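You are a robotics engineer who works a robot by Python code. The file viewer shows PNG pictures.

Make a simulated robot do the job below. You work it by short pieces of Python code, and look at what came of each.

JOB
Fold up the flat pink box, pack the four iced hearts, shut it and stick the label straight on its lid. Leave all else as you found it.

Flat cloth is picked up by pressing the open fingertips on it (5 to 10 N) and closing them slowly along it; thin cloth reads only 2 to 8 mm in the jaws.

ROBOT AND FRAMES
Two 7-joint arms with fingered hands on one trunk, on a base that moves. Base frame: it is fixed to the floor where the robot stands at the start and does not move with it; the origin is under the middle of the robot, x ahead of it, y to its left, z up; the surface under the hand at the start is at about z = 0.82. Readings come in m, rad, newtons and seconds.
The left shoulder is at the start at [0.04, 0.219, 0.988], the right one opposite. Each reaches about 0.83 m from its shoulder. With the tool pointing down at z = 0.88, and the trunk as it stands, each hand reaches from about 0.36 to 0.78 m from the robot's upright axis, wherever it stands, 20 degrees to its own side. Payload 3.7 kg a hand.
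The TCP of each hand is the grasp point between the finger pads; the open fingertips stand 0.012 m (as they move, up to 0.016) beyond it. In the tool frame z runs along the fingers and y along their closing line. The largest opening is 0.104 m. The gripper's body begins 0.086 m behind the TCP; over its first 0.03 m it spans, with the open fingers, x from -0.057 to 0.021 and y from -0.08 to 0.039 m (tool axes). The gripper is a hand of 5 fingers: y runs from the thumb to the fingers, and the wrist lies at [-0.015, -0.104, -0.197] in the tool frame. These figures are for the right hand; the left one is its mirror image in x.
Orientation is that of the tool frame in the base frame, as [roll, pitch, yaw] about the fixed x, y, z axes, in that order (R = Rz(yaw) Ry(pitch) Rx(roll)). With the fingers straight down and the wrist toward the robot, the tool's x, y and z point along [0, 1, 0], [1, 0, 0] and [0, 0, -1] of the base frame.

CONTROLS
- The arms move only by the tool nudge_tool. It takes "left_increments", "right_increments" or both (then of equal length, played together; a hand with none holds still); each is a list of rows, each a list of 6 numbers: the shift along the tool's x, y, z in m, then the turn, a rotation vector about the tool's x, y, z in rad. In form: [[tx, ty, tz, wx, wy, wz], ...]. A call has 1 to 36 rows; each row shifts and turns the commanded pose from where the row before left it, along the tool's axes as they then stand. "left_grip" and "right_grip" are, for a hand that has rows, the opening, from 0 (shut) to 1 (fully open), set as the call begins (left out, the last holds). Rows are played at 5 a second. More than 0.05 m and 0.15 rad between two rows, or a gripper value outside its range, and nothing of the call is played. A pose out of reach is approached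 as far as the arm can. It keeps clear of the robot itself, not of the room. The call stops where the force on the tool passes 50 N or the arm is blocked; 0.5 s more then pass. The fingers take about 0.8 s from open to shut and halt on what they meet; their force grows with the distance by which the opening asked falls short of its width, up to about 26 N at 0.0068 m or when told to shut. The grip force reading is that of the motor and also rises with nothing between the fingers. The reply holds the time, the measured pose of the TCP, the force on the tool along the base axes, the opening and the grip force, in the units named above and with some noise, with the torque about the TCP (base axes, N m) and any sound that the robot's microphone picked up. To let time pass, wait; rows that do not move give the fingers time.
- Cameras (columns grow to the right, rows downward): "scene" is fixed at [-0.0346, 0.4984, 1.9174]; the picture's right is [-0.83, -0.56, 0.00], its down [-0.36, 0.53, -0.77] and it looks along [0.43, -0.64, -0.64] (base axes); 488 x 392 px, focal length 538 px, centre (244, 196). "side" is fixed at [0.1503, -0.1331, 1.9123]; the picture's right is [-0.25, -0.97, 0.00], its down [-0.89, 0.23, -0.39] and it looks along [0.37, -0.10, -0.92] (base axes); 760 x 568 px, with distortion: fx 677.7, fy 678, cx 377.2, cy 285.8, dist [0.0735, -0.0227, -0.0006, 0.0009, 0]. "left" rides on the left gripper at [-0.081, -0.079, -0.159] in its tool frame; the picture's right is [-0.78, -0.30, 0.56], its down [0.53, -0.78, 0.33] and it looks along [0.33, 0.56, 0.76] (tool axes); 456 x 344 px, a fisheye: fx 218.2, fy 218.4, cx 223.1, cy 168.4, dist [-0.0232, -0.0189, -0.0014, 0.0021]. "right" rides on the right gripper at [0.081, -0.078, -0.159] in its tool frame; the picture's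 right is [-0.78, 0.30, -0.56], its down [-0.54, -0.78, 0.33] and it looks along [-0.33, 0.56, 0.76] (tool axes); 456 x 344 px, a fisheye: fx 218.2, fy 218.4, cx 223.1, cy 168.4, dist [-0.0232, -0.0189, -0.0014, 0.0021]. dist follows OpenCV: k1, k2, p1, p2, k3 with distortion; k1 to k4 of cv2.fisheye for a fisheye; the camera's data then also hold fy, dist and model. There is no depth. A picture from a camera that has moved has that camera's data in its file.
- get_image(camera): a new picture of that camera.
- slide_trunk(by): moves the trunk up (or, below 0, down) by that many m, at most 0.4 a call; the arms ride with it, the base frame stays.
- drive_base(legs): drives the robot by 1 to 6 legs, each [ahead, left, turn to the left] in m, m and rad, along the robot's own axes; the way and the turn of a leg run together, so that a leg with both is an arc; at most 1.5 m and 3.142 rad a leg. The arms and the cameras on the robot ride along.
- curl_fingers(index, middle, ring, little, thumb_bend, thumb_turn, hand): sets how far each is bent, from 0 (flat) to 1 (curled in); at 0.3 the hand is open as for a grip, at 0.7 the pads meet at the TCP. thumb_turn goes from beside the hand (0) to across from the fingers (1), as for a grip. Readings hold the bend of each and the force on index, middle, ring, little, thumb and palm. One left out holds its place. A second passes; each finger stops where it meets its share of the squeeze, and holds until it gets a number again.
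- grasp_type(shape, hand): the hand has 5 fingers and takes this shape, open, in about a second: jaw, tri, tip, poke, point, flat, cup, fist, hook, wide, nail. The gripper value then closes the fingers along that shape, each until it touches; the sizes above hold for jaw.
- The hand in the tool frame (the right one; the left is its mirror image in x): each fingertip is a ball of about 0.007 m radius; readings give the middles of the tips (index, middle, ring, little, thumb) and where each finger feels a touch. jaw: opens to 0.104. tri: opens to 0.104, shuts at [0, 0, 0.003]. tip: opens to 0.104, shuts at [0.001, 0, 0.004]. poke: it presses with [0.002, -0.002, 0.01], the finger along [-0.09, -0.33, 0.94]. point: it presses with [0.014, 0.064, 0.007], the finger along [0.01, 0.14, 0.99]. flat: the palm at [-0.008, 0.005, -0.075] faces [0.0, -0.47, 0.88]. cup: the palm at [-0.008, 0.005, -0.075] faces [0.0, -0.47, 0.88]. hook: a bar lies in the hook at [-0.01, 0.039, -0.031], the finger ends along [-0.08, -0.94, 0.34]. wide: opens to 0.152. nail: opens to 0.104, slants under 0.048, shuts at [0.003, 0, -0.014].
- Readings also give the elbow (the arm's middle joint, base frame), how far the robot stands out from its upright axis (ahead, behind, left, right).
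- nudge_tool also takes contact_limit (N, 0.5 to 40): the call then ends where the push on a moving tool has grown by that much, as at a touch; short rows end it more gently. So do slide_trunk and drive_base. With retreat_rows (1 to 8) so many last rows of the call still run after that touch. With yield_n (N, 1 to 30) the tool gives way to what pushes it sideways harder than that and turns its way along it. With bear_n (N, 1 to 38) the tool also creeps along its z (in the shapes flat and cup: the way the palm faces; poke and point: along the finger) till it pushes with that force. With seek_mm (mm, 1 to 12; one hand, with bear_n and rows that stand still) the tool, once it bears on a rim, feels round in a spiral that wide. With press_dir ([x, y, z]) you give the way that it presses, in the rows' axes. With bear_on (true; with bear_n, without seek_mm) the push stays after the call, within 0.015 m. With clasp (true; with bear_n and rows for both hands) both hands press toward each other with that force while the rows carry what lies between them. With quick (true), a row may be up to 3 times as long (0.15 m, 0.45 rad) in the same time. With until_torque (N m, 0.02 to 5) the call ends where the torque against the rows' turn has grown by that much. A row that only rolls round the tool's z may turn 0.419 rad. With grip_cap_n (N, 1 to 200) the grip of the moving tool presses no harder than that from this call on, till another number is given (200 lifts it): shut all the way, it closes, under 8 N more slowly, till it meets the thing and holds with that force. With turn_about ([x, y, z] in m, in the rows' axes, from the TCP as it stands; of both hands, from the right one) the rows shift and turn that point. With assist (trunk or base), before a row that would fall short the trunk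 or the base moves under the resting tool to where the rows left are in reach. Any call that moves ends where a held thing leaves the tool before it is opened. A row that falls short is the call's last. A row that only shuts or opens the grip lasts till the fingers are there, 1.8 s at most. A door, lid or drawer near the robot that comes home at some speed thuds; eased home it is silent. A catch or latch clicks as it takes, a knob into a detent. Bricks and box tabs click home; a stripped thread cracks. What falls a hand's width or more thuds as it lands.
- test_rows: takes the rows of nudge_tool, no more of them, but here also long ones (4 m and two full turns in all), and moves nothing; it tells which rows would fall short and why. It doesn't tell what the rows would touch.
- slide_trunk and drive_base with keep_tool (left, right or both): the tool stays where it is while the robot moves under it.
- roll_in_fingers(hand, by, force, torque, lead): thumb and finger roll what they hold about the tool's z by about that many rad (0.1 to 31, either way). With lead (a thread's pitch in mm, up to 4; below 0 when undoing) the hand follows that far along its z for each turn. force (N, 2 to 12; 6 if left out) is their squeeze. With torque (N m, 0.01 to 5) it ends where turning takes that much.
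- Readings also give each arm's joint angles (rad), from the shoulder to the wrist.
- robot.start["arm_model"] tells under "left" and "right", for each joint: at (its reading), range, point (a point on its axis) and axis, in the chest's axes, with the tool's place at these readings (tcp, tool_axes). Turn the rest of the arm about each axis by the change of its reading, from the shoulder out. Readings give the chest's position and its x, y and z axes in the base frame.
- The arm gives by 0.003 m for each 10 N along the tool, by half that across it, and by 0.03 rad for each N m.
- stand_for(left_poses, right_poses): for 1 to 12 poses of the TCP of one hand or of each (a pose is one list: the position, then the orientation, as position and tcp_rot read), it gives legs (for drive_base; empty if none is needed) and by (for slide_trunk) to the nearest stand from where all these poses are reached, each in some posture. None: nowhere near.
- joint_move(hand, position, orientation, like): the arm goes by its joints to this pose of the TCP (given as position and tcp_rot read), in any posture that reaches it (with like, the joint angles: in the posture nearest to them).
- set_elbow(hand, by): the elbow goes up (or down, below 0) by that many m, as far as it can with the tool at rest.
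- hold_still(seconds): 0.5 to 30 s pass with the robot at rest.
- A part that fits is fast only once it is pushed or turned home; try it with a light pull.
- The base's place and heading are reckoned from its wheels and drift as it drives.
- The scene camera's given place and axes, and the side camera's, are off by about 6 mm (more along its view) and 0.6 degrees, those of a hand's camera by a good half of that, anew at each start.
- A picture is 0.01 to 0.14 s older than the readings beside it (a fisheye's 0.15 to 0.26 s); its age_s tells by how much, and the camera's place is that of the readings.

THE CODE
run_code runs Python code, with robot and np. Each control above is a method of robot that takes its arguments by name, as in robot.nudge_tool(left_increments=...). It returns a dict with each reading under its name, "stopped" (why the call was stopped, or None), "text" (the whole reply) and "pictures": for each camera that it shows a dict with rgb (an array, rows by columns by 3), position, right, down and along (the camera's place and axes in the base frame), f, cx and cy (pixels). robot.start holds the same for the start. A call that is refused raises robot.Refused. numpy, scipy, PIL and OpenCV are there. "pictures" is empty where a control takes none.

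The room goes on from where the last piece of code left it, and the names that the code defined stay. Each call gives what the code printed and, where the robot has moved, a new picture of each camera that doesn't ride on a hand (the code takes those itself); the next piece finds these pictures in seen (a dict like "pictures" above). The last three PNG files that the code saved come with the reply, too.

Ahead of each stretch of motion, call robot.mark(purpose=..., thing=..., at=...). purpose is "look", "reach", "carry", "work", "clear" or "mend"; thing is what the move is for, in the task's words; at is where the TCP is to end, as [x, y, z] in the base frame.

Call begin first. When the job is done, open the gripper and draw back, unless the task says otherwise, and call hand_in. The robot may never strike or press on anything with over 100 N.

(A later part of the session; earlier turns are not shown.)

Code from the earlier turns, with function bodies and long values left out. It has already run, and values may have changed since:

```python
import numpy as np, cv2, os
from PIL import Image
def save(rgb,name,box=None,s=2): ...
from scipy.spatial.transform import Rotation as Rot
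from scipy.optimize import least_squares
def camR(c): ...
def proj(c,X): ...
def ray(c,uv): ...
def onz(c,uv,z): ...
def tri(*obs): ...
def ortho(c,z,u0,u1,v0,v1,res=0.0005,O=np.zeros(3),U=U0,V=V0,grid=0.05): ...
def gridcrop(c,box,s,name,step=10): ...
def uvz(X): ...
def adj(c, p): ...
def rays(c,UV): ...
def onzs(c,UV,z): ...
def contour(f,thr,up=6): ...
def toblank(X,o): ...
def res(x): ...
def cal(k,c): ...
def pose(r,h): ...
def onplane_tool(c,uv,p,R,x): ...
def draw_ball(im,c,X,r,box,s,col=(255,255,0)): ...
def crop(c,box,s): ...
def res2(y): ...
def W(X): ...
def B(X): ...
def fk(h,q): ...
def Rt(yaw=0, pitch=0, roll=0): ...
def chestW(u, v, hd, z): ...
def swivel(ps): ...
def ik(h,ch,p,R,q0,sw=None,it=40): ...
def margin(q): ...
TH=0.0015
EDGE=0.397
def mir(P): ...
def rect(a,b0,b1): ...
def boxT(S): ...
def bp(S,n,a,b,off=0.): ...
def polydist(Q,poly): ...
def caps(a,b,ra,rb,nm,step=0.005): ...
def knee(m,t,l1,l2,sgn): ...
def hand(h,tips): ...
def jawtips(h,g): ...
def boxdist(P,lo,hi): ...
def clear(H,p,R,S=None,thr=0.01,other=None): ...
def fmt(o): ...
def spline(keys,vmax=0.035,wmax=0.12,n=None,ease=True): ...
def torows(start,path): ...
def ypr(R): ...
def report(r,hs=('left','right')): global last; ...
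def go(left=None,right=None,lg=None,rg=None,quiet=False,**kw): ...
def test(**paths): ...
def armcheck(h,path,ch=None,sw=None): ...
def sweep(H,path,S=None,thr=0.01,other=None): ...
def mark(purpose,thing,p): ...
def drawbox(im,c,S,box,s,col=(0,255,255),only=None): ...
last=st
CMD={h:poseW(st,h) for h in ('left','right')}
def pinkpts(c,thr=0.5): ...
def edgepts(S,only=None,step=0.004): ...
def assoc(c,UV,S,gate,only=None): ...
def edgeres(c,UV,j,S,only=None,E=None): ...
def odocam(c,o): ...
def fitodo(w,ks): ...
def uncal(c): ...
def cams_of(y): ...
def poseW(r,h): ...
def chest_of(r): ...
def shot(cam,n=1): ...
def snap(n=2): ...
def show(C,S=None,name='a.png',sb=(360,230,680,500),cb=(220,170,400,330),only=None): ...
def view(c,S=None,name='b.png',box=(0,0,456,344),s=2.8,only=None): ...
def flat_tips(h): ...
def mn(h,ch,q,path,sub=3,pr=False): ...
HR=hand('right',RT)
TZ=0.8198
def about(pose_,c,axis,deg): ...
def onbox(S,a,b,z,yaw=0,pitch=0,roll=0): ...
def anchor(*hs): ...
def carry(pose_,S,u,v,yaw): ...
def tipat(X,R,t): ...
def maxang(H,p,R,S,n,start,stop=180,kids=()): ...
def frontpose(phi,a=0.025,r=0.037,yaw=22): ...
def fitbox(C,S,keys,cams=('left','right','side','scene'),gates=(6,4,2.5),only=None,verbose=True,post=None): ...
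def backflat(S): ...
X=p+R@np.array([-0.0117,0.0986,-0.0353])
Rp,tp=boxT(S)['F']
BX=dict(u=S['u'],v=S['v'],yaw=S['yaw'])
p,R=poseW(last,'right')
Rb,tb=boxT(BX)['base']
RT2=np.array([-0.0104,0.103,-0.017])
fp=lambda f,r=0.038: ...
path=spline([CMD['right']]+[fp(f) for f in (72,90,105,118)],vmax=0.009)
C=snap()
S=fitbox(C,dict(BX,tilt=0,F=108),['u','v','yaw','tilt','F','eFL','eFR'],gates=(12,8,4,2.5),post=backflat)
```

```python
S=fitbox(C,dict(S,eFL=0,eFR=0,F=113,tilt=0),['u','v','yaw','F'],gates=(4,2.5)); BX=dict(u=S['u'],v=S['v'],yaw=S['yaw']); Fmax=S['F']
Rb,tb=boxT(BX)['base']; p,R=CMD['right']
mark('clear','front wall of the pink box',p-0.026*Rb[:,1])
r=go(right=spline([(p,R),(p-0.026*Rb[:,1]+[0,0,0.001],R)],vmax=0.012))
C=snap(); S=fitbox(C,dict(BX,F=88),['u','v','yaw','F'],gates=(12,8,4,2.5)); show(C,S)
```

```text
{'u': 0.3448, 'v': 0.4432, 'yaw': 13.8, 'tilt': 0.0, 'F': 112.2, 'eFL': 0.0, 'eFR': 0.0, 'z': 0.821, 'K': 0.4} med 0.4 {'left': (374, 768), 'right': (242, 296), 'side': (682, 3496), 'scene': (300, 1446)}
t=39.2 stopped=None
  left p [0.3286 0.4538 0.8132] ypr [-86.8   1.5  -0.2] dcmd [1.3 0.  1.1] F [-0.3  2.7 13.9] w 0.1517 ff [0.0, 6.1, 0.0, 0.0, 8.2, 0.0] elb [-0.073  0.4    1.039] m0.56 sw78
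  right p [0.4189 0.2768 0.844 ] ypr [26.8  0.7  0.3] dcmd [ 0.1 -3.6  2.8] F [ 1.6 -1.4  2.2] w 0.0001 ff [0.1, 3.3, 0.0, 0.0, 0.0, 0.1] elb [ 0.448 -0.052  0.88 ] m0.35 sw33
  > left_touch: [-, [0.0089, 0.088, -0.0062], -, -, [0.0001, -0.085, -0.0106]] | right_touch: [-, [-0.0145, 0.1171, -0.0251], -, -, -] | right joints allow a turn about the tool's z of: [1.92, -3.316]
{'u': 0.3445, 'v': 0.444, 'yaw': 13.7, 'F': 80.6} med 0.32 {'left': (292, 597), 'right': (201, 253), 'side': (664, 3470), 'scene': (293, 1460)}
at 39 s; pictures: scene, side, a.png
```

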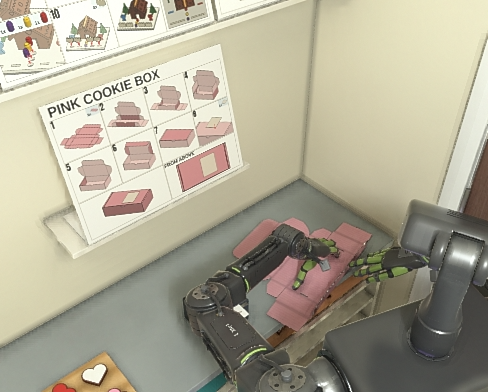

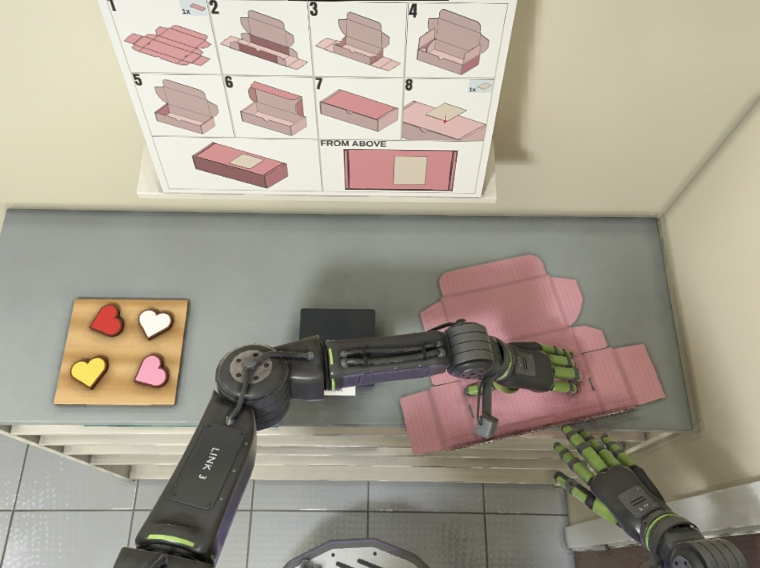

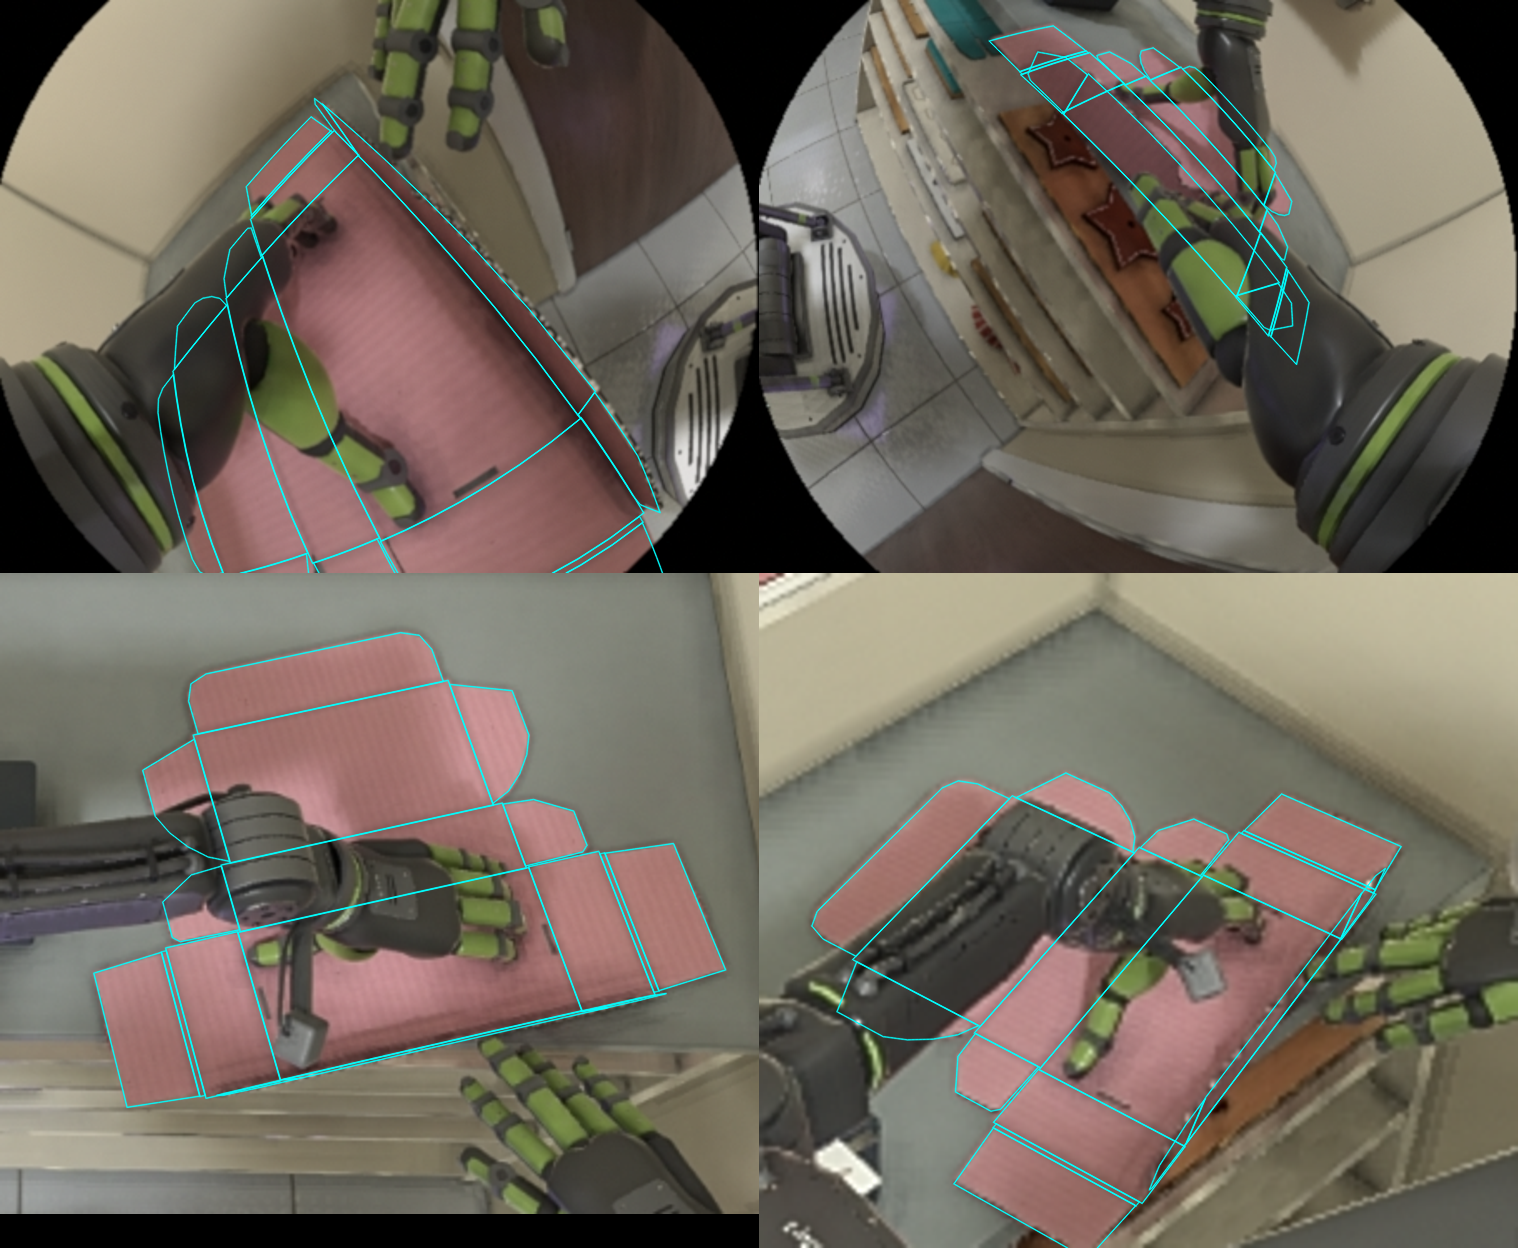

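```python
print(last['right_fingertips'])
p,R=CMD['right']
r=go(right=spline([(p,R),(p-0.022*Rb[:,1]+[0,0,-0.001],R)],vmax=0.012))
print(last['right_fingertips'])
C=snap(); S=fitbox(C,dict(BX,F=65),['u','v','yaw','F'],gates=(12,8,4,2.5)); show(C,S)
```

```text
[[0.0112, 0.0926, -0.0196], [-0.0118, 0.1112, -0.026], [-0.0325, 0.0951, -0.0199], [-0.0541, 0.0743, -0.033], [0.0406, 0.0574, -0.0472]]
t=40.3 stopped=None
  left p [0.3274 0.4524 0.8123] ypr [-86.9   1.5  -0.2] dcmd [ 0.1 -1.4  0.2] F [ 0.1  0.8 14.3] w 0.1517 ff [0.1, 6.1, 0.0, 0.0, 8.2, 0.0] elb [-0.073  0.4    1.039] m0.56 sw78
  right p [0.4238 0.2575 0.8416] ypr [27.   0.3  0.2] dcmd [-0.3 -1.5  1.4] F [-0.6 -0.2 -0.4] w 0.0001 ff [0.0, 0.1, 0.0, 0.1, 0.0, 0.1] elb [ 0.449 -0.069  0.881] m0.32 sw34
  > left_touch: [-, [0.0101, 0.0878, -0.0064], -, -, [0.0006, -0.0847, -0.012]] | right joints allow a turn about the tool's z of: [1.92, -3.316]
[[0.0113, 0.0922, -0.021], [-0.0088, 0.1033, -0.0162], [-0.0325, 0.0951, -0.0199], [-0.0545, 0.0725, -0.0316], [0.0406, 0.0574, -0.0472]]
{'u': 0.3446, 'v': 0.4439, 'yaw': 13.7, 'F': 45.5} med 0.35 {'left': (449, 833), 'right': (209, 241), 'side': (737, 3610), 'scene': (326, 1465)}
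at 40 s; pictures: scene, side, a.png
```

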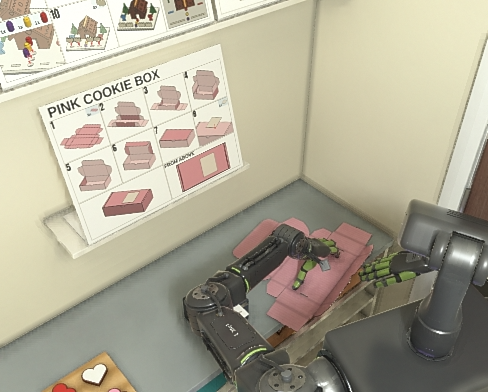

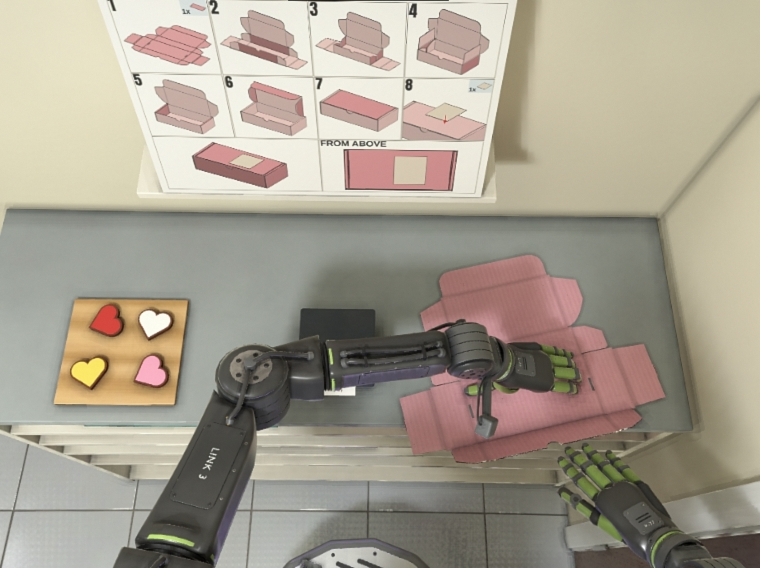

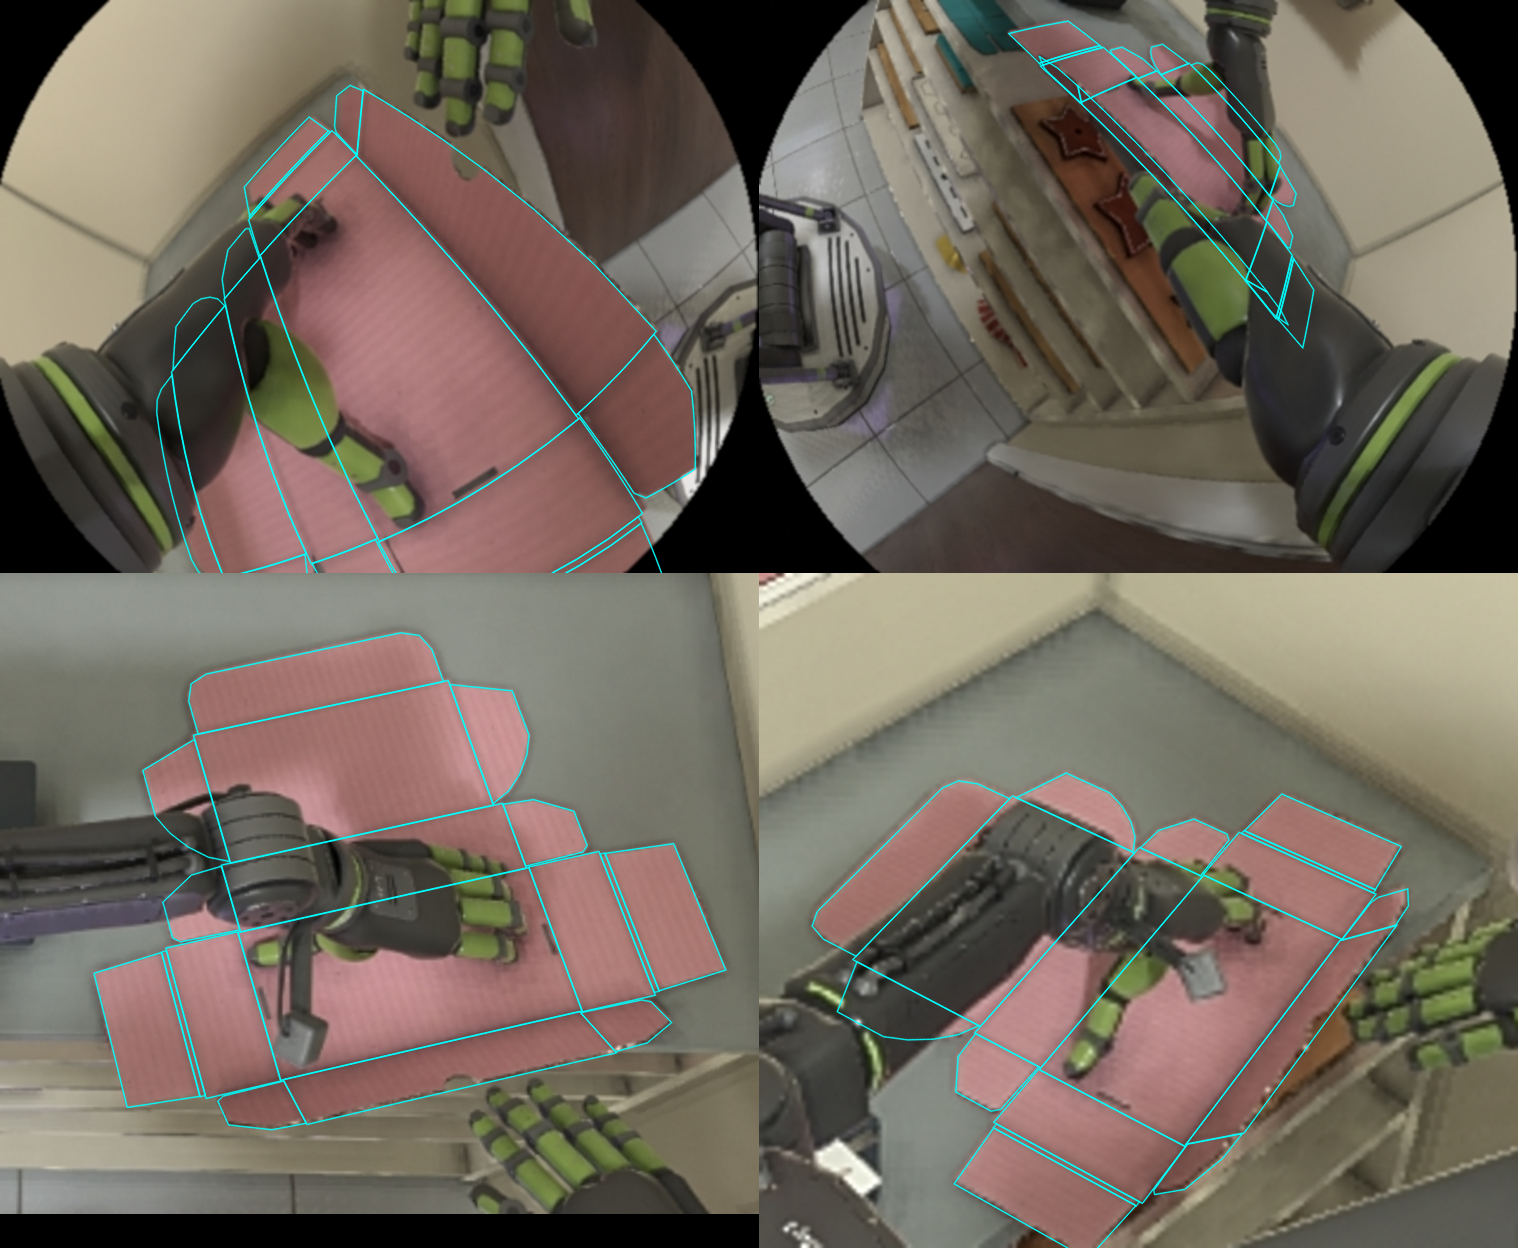

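```python
BX=dict(S); anchor('left','right')
LI=np.array([-0.010,0.083,-0.008])
HL=hand('left',last['left_fingertips'])
wait=tipat(bp(BX,'base',-0.118,0.212,0.05),Rt(BX['yaw']-85,0),LI)
p,R=CMD['left']
path=spline([(p,R),(p+[-0.01,0.012,0.03],R),(wait[0]+[0.06,-0.04,0.012],wait[1]),wait],vmax=0.04)
print(wait[0]); sweep(HL,path,BX,0.025); armcheck('left',path); test(left=path)
```

```text
[0.0979 0.6048 0.8626]
clear(9 rows): K/thumb:19@0 base/index:16@0 base/middle:14@0 base/ring:19@0 base/thumb:13@0 counter/index:17@0 counter/middle:16@0 counter/ring:20@0 counter/thumb:15@0 disp/thumb:-9@6 disp/thumb1:21@8 eKL/thumb:20@0 ledge/wrist:2@8 oL/thumb:14@0
left ik err 0.000 margin 0.58 elbow u max -0.074 [ 1.22  0.69 -1.28  1.34  1.5  -0.96 -0.35]
test: every row is in reach
left fingertips at the last pose, as now bent (base frame): [[0.563, -0.328, 0.874], [0.58, -0.328, 0.873], [0.597, -0.326, 0.877], [0.615, -0.32, 0.899], [0.557, -0.161, 0.879]]
at 40 s; pictures: scene, side
```

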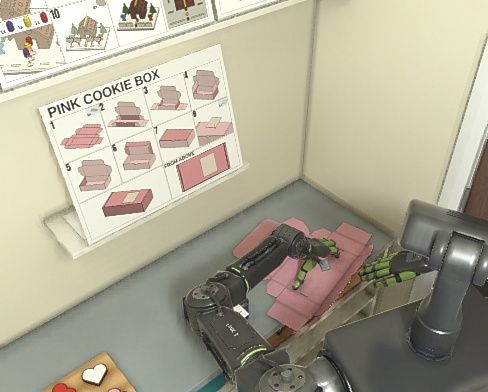

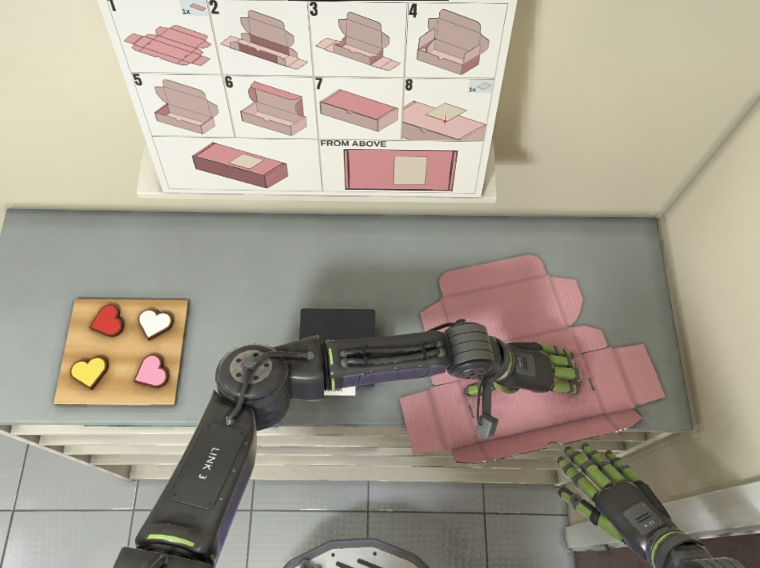

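```python
RT=np.array([[0.0113,0.0922,-0.021],[-0.009,0.1033,-0.0162],[-0.0325,0.0951,-0.0199],[-0.0545,0.0725,-0.0316],[0.0406,0.0574,-0.0472]]); HR=hand('right',RT)
def fin(F,r=0.042,off=0.0075,a=0.028): return tipat(bp(dict(BX,F=F),'F',a,-0.0515-r,off),Rt(BX['yaw']+12),RT[1])
pathL=spline([(p,R),(p+[-0.008,0.010,0.025],R),(np.array([0.235,0.555,0.858]),Rt(BX['yaw']-88))],vmax=0.04)
pr,Rr=CMD['right']; e=fin(45.5,0.043,0.016)
pathR=spline([(pr,Rr),(pr+[0,0.003,0.014],Rr),e],n=len(pathL))
sweep(HL,pathL,BX,0.02); sweep(HR,pathR,BX,0.008)
mark('reach','lid of the pink box',wait[0])
r=go(left=pathL,right=pathR)
if not r['stopped']:
    r=robot.curl_fingers(hand='left',index=0.1,middle=1,ring=1,little=1,thumb_bend=1,thumb_turn=1); report(r,('left',)); print(r['left_fingertips'],r['left_bend'])
    C=snap(); show(C,BX)
```

```text
clear(5 rows): K/thumb:19@0 base/index:16@0 base/middle:15@0 base/ring:19@0 base/thumb:14@0 counter/index:18@0 counter/middle:17@0 counter/thumb:16@0 oL/thumb:14@0
clear(5 rows): F/index:3@4 F/middle:6@0
t=41.8 stopped=None
  left p [0.2331 0.5568 0.8571] ypr [-74.7  -0.5   0.2] dcmd [-1.9  1.8 -0.9] F [ 0.   0.  -0.4] w 0.1518 ff [0.0, 0.1, 0.0, 0.1, 0.0, 0.0] elb [-0.137  0.417  1.072] m0.79 sw79
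  right p [0.4259 0.2875 0.8463] ypr [25.7 -0.3  0.1] dcmd [0.8 2.1 0.1] F [ 0.9 -0.2  0.1] w 0.0001 ff [0.1, 0.0, 0.0, 0.1, 0.1, 0.0] elb [ 0.454 -0.039  0.886] m0.38 sw33
  > left joints allow a turn about the tool's z of: [0.873, -2.443] | right joints allow a turn about the tool's z of: [1.92, -3.316]
t=43.1 stopped=None
  left p [0.2338 0.5552 0.8563] ypr [-74.3  -0.8   0.1] dcmd [-1.2  0.2 -1.7] F [-0.6  0.3  0.7] w 0.0526 ff [0.0, 0.0, 0.0, 0.1, 0.1, 0.0] elb [-0.139  0.415  1.07 ] m0.78 sw80
[[-0.0102, 0.0841, -0.0115], [0.0111, 0.0389, 0.0002], [0.031, 0.0345, -0.001], [0.0546, 0.0389, -0.0131], [-0.0054, 0.0163, -0.0077]] [0.1, 0.47, 0.5, 0.46, 0.92, 1.0]
at 43 s; pictures: scene, side, a.png
```

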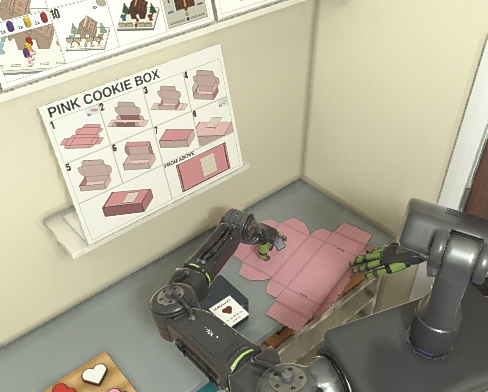

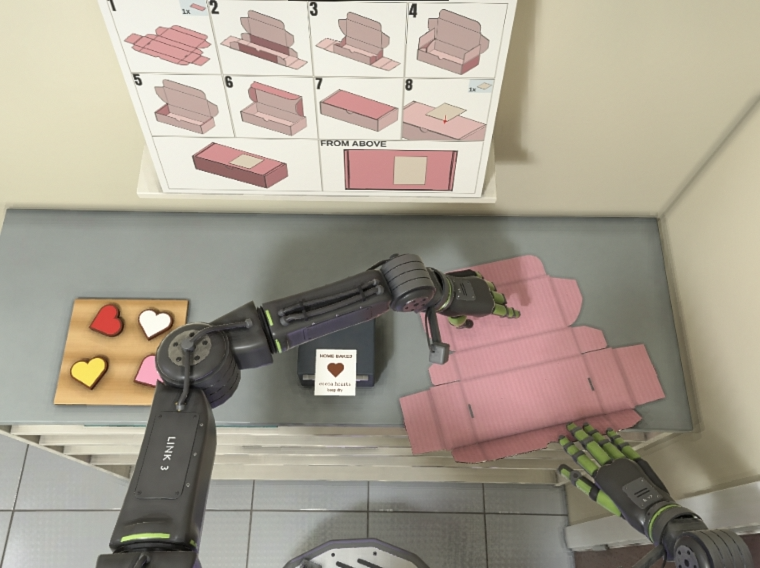

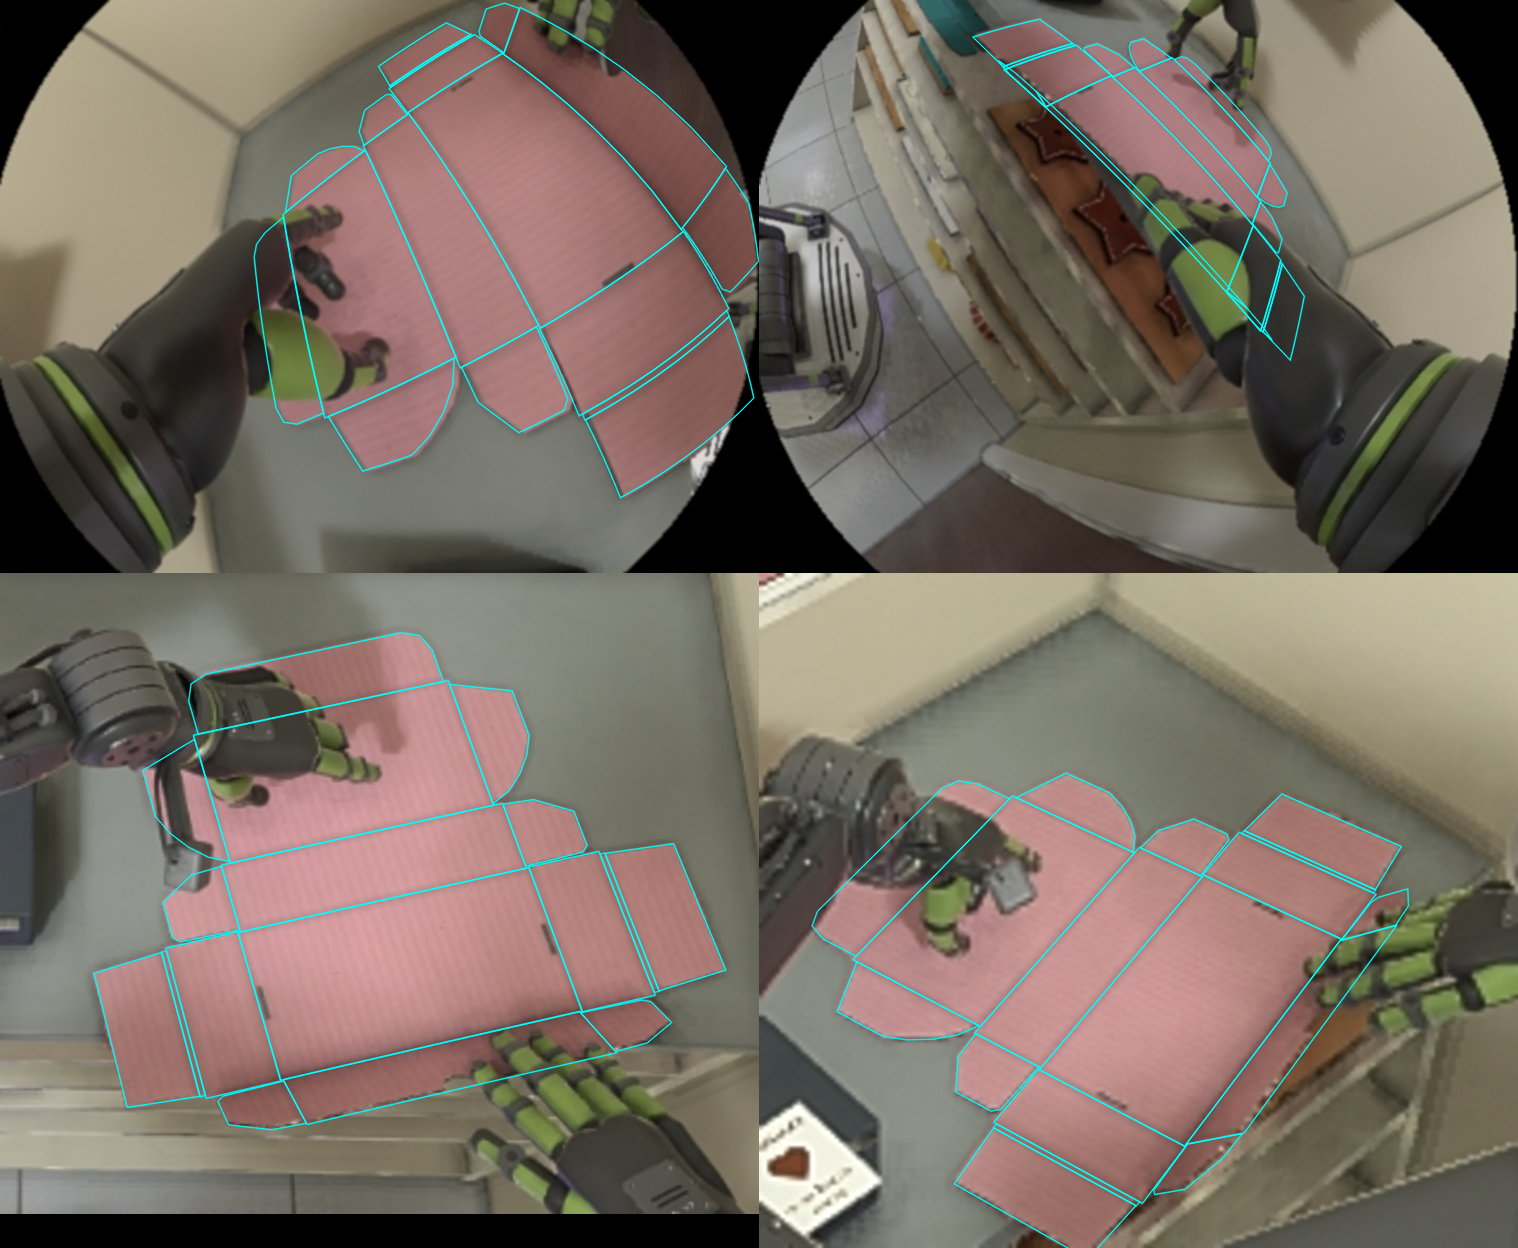

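```python
LT=np.array(last['left_fingertips']); HL=hand('left',LT); LI=LT[0].copy()
wait=tipat(bp(BX,'base',-0.108,0.211,0.030),Rt(BX['yaw']-84,0),LI)
path=spline([CMD['left'],(wait[0]+[0.04,-0.012,0.008],wait[1]),wait],vmax=0.035)
print(wait[0]); sweep(HL,path,BX,0.025)
r=go(left=path,quiet=True); print(r['left_fingertips'],r['left_bend'])
```

```text
[0.1071 0.6046 0.8391]
clear(5 rows): counter/index:24@4 counter/middle:12@4 counter/ring:14@4 counter/thumb:20@4 disp/thumb:18@4 disp/thumb1:13@4 ledge/wrist:21@3 lid/middle:23@2 wL/middle:21@2
t=44.7 stopped=None
  left p [0.1045 0.6056 0.8364] ypr [-70.7  -0.5  -0.2] dcmd [-2.6  1.1 -2.7] F [ 0.3 -0.6  0.2] w 0.0391 ff [0.0, 0.1, 0.0, 0.1, 0.0, 0.0] elb [-0.231  0.4    1.066] m1.07 sw81
  > left joints allow a turn about the tool's z of: [0.873, -2.793]
[[-0.0094, 0.084, -0.0119], [0.0099, -0.012, -0.0399], [0.0232, -0.0189, -0.0388], [0.0322, -0.016, -0.0308], [-0.0202, 0.0367, -0.0347]] [0.1, 0.9, 0.88, 0.83, 1.0, 0.85]
at 45 s; pictures: scene, side
```

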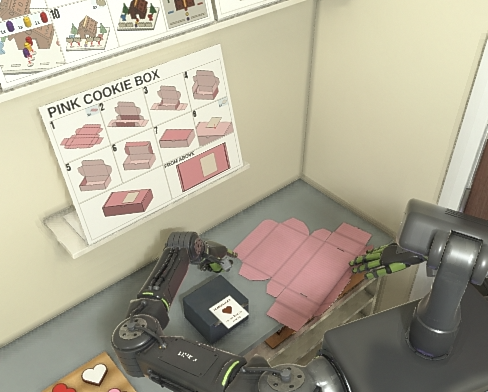

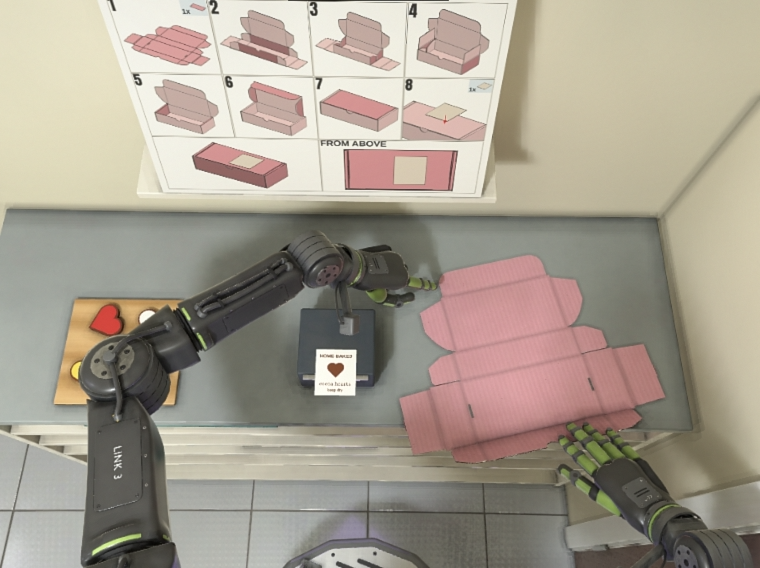

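```python
def drawhand(im,c,H,p,R,box,s,every=3):
    for X,rr,nm in list(zip(*H))[::every]:
        if nm not in('cam','wrist','flange','palm'): draw_ball(im,c,B(p+R@X),rr,box,s)
anchor('left'); LT=np.array(last['left_fingertips']); HL=hand('left',LT); LI=LT[0].copy()
C=snap(); ims=[]
for k,box,s in (('left',(100,90,300,290),3.5),('side',(350,235,450,335),7),('scene',(185,230,255,300),10),('right',(190,0,290,100),7)):
    im=crop(C[k],box,s); drawhand(im,C[k],HL,*poseW(last,'left'),box,s); ims.append(im)
Image.fromarray(np.vstack([np.hstack(ims[:2]),np.hstack(ims[2:])])).save('a.png')
def seesaw(S,tau,**kw):
    Rb,tb=boxT(S)['base']; Q=Rot.from_euler('x',tau,degrees=True); c=np.array([0,EDGE,TZ]); t=Q.apply(tb-c)+c
    a=(Q*Rot.from_matrix(Rb)).as_euler('ZXY',degrees=True)
    return dict(S,u=t[0],v=t[1],z=t[2],yaw=a[0],tilt=a[1],bank=a[2],**kw)
for tau in (0,8,12,16): print(tau,fmt(clear(HL,*CMD['left'],seesaw(BX,tau),0.015)))
```

```text
0 disp/thumb1:13
8 disp/thumb1:13 lid/index:12 tuck/index:10 wL/index:14
12 disp/thumb1:13
16 disp/thumb1:13
at 45 s; pictures: a.png
```

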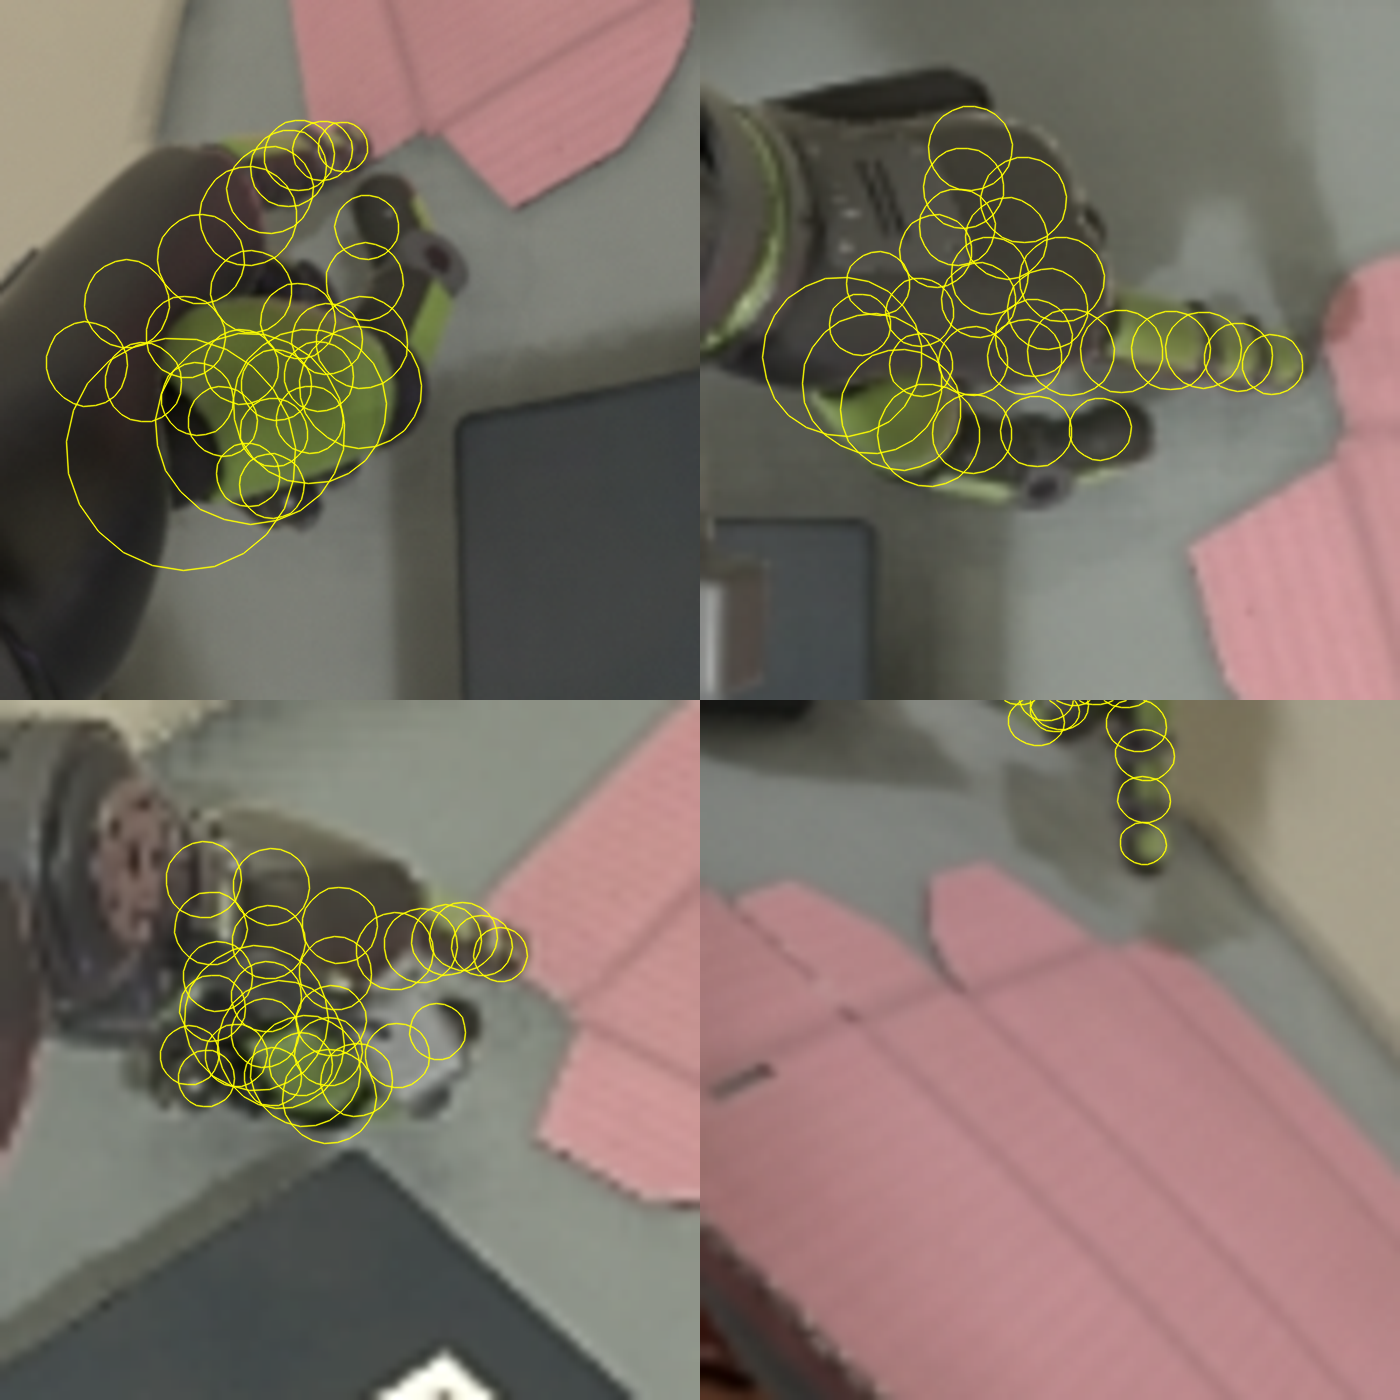

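```python
anchor('right')
wait=tipat(bp(BX,'base',-0.110,0.216,0.011),Rt(BX['yaw']-94,0),LI)
pathR=spline([CMD['right'],fin(40),fin(24),fin(6)],vmax=0.009)
pathL=spline([CMD['left'],wait],n=len(pathR))
sweep(HL,pathL,BX,0.025); sweep(HR,pathR,None,0.02)
mark('work','flat pink box',pathR[-1][0])
r=go(left=pathL,right=pathR)
C=snap()
def sees(S): 
    T=seesaw(dict(u=S['u0'],v=S['v0'],yaw=S['yaw0']),S['tau']); return dict(S,**T)
def fit2(C,S,keys,post=None,**kw):
    return fitbox(C,S,keys,post=post,**kw)
best=None
for tau in (4,9,14):
    S=fitbox(C,seesaw(BX,tau,F=15+tau,K=-3),['u','v','z','yaw','tilt','bank','F','K','lid'],gates=(12,8,4,2.5))
show(C,S)
```

```text
clear(6 rows): counter/index:5@5 counter/little:24@5 counter/middle:11@5 counter/middle1:11@5 counter/ring:16@5 counter/ring1:16@5 disp/thumb:19@0 disp/thumb1:14@0 ledge/wrist:21@1 lid/index:15@5 tuck/index:12@5 wL/index:17@5
clear(6 rows): 
t=47.2 stopped=None
  left p [0.1043 0.6216 0.8214] ypr [-80.   -0.1   0.2] dcmd [ 2.1 -1.2  1.8] F [0.4 0.7 0. ] w 0.0371 ff [0.0, 0.1, 0.1, 0.0, 0.0, 0.0] elb [-0.204  0.403  1.054] m0.98 sw78
  right p [0.4316 0.2629 0.8148] ypr [25.8  0.3 -0.1] dcmd [ 1.2 -0.8 -1.4] F [-0.   0.4  1.3] w 0.0001 ff [0.0, 0.1, 0.6, 0.1, 0.0, 0.1] elb [ 0.44  -0.077  0.878] m0.38 sw34
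  > right_touch: [-, -, [-0.0314, 0.0939, -0.0143], -, -] | left joints allow a turn about the tool's z of: [0.524, -2.793] | right joints allow a turn about the tool's z of: [2.094, -3.316]
{'u': 0.3468, 'v': 0.4404, 'yaw': 12.0, 'F': 27.5, 'z': 0.8356, 'tilt': 16.3, 'bank': -0.2, 'K': -1.8, 'lid': -28.8} med 0.31 {'left': (78, 442), 'right': (189, 468), 'side': (501, 3363), 'scene': (195, 1439)}
{'u': 0.3468, 'v': 0.4404, 'yaw': 12.0, 'F': 27.4, 'z': 0.8354, 'tilt': 16.1, 'bank': -0.2, 'K': -0.3, 'lid': -19.1} med 0.31 {'left': (79, 442), 'right': (201, 468), 'side': (500, 3363), 'scene': (195, 1439)}
{'u': 0.3463, 'v': 0.4406, 'yaw': 12.0, 'F': 26.1, 'z': 0.8356, 'tilt': 15.3, 'bank': -0.6, 'K': -0.8, 'lid': 1.7} med 0.41 {'left': (286, 442), 'right': (352, 468), 'side': (659, 3363), 'scene': (217, 1439)}
at 47 s; pictures: scene, side, a.png
```

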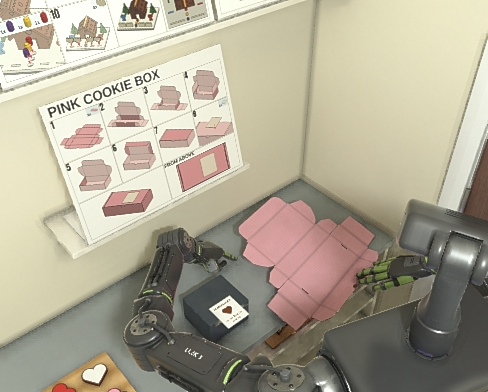

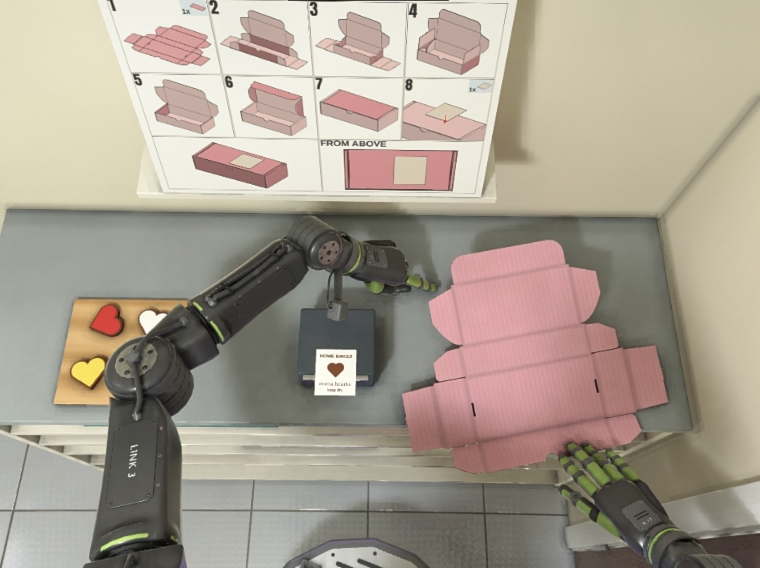

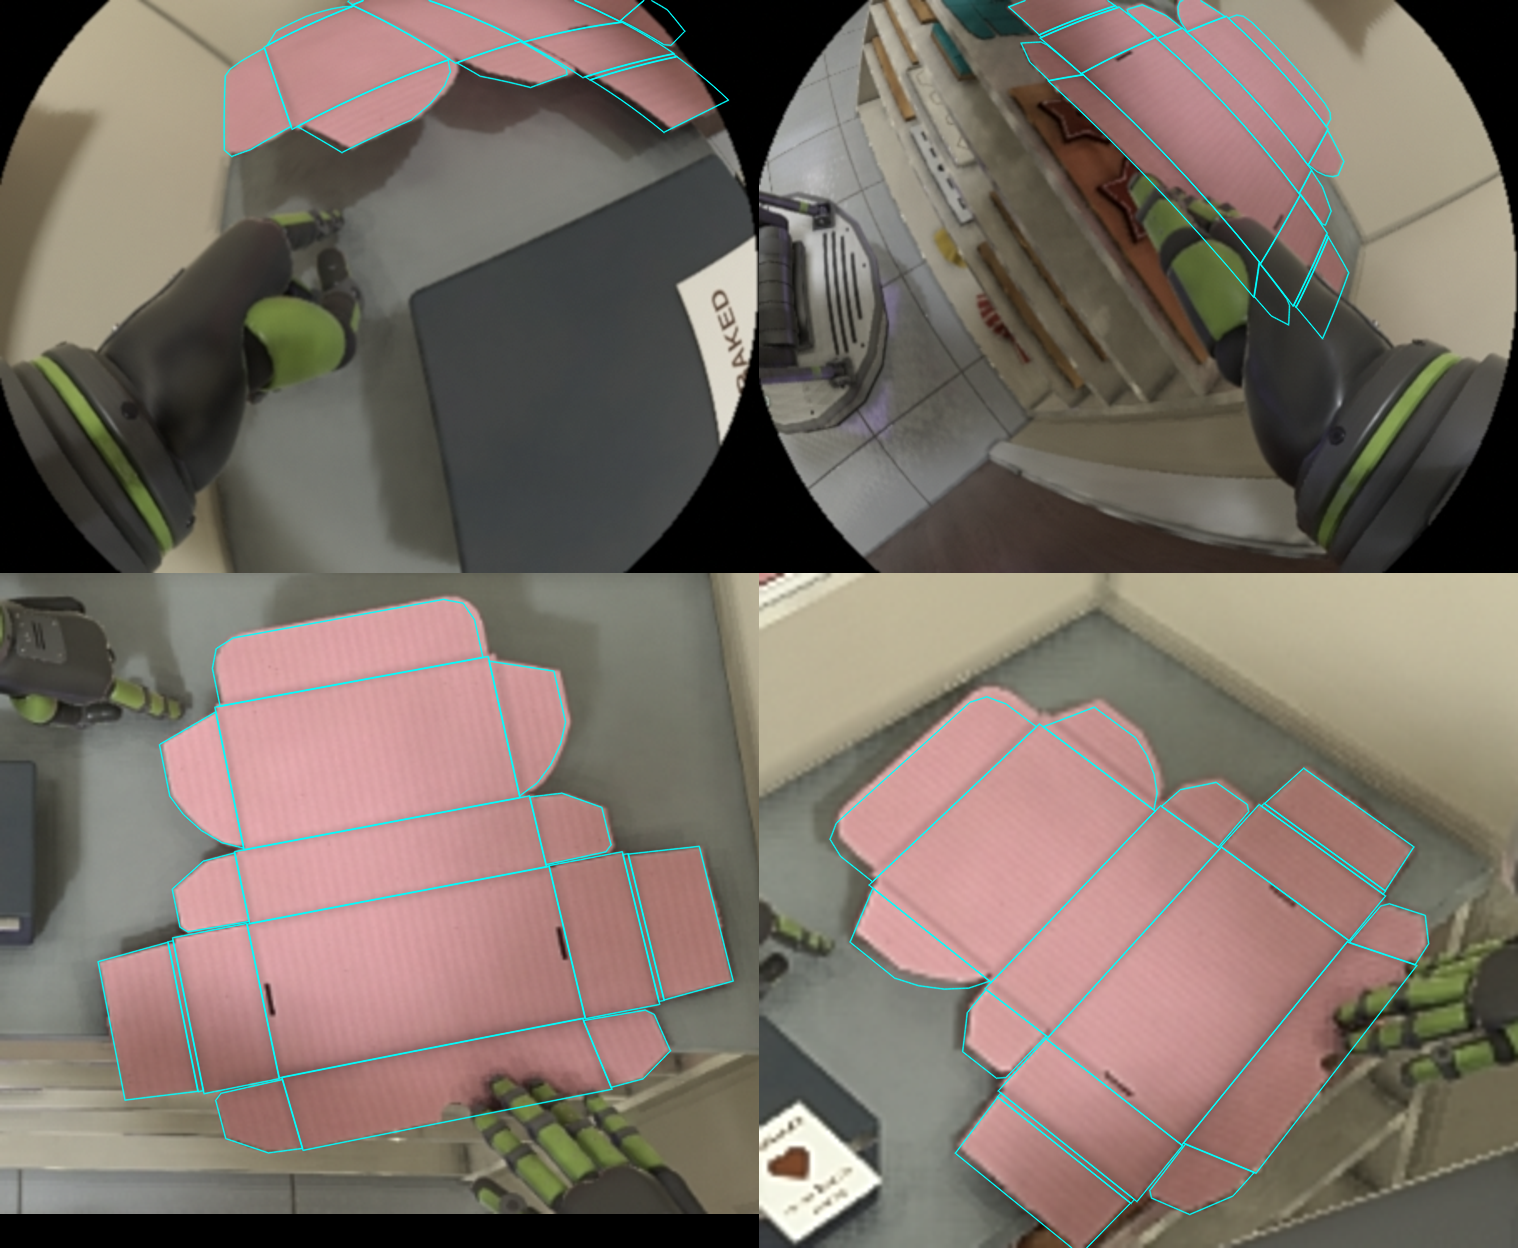

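```python
BX=dict(u=0.3466,v=0.4425,yaw=12.0,F=38)
anchor('left')
under=tipat(bp(BX,'base',-0.072,0.216,0.010),Rt(-80,0),LI)
pathL=spline([CMD['left'],under],vmax=0.02); sweep(HL,pathL,S,0.015)
mark('reach','lid of the pink box',under[0])
r=go(left=pathL,quiet=True)
Rh=Rt(BX['yaw']+10,-5)
keys=[CMD['right'],fin(30,0.042,0.009),tipat(bp(BX,'base',0.02,-0.065,0.046),Rt(BX['yaw']+11,-2),RT[1]),tipat(bp(BX,'base',0.004,-0.015,0.028),Rh,RT[1]),tipat(bp(BX,'base',0.0,0.0,0.008),Rh,RT[1])]
pathR=spline(keys,vmax=0.025); sweep(HR,pathR[2:],dict(BX,F=42),0.008)
mark('reach','base of the pink box',pathR[-1][0])
r=go(right=pathR,quiet=True)
r=go(right=[CMD['right']]*5,bear_n=12,bear_on=True,press_dir=[0,0,1]); print(r['right_fingertips'])
C=snap(); S=fitbox(C,dict(BX,K=6,lid=5),['u','v','yaw','F','K','lid'],gates=(12,8,4,2.5)); show(C,S)
```

```text
clear(4 rows): counter/index:4@3 counter/middle:10@3 counter/middle1:10@3 counter/ring:15@3 counter/ring1:15@3
t=48.6 stopped=None
  left p [0.1468 0.6338 0.817 ] ypr [-80.    0.1   0.2] dcmd [-0.1  0.3 -1.7] F [-0.6 -0.6 -0.4] w 0.0369 ff [0.0, 0.0, 0.0, 0.0, 0.0, 0.1] elb [-0.155  0.41   1.047] m0.83 sw75
  > right_touch: [-, [-0.0098, 0.1048, -0.0136], -, -, -] | left joints allow a turn about the tool's z of: [0.349, -2.443]
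clear(5 rows): base/index:6@4 base/middle:0@4 base/ring:5@4 counter/index:8@4 counter/middle:2@4 counter/ring:6@4
t=50.6 stopped=None
  right p [0.3775 0.3392 0.8201] ypr [22.  -5.4 -0.2] dcmd [ 0.2 -3.2 -1.3] F [ 0.2 -0.1  0.9] w 0.0001 ff [0.0, 0.0, 0.0, 0.0, 0.0, 0.1] elb [0.436 0.018 0.873] m0.38 sw29
  > right joints allow a turn about the tool's z of: [1.745, -3.316]
t=52.1 stopped=None
  left p [0.1465 0.6333 0.8173] ypr [-80.    0.1   0.1] dcmd [-0.4 -0.2 -1.3] F [-0.3  0.3  0. ] w 0.0382 ff [0.0, 0.0, 0.1, 0.0, 0.1, 0.1] elb [-0.156  0.409  1.05 ] m0.83 sw75
  right p [0.3771 0.3395 0.8094] ypr [22.  -3.4 -0. ] dcmd [ -0.2  -2.9 -12. ] F [ 1.6 -3.   9.2] w 0.0001 ff [0.0, 8.5, 0.1, 0.0, 0.1, 0.0] elb [0.432 0.007 0.873] m0.44 sw30
  > right_touch: [-, [-0.0101, 0.1102, -0.0191], -, -, -] | right joints allow a turn about the tool's z of: [1.745, -3.316]
[[0.011, 0.0964, -0.0244], [-0.0102, 0.1091, -0.0236], [-0.0324, 0.0978, -0.0238], [-0.0544, 0.074, -0.0331], [0.0406, 0.0574, -0.0472]]
{'u': 0.3549, 'v': 0.4411, 'yaw': 8.7, 'F': 41.1, 'K': 3.2, 'lid': -2.1} med 0.64 {'left': (229, 554), 'right': (209, 428), 'side': (223, 3418), 'scene': (133, 1347)}
at 52 s; pictures: scene, side, a.png
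```

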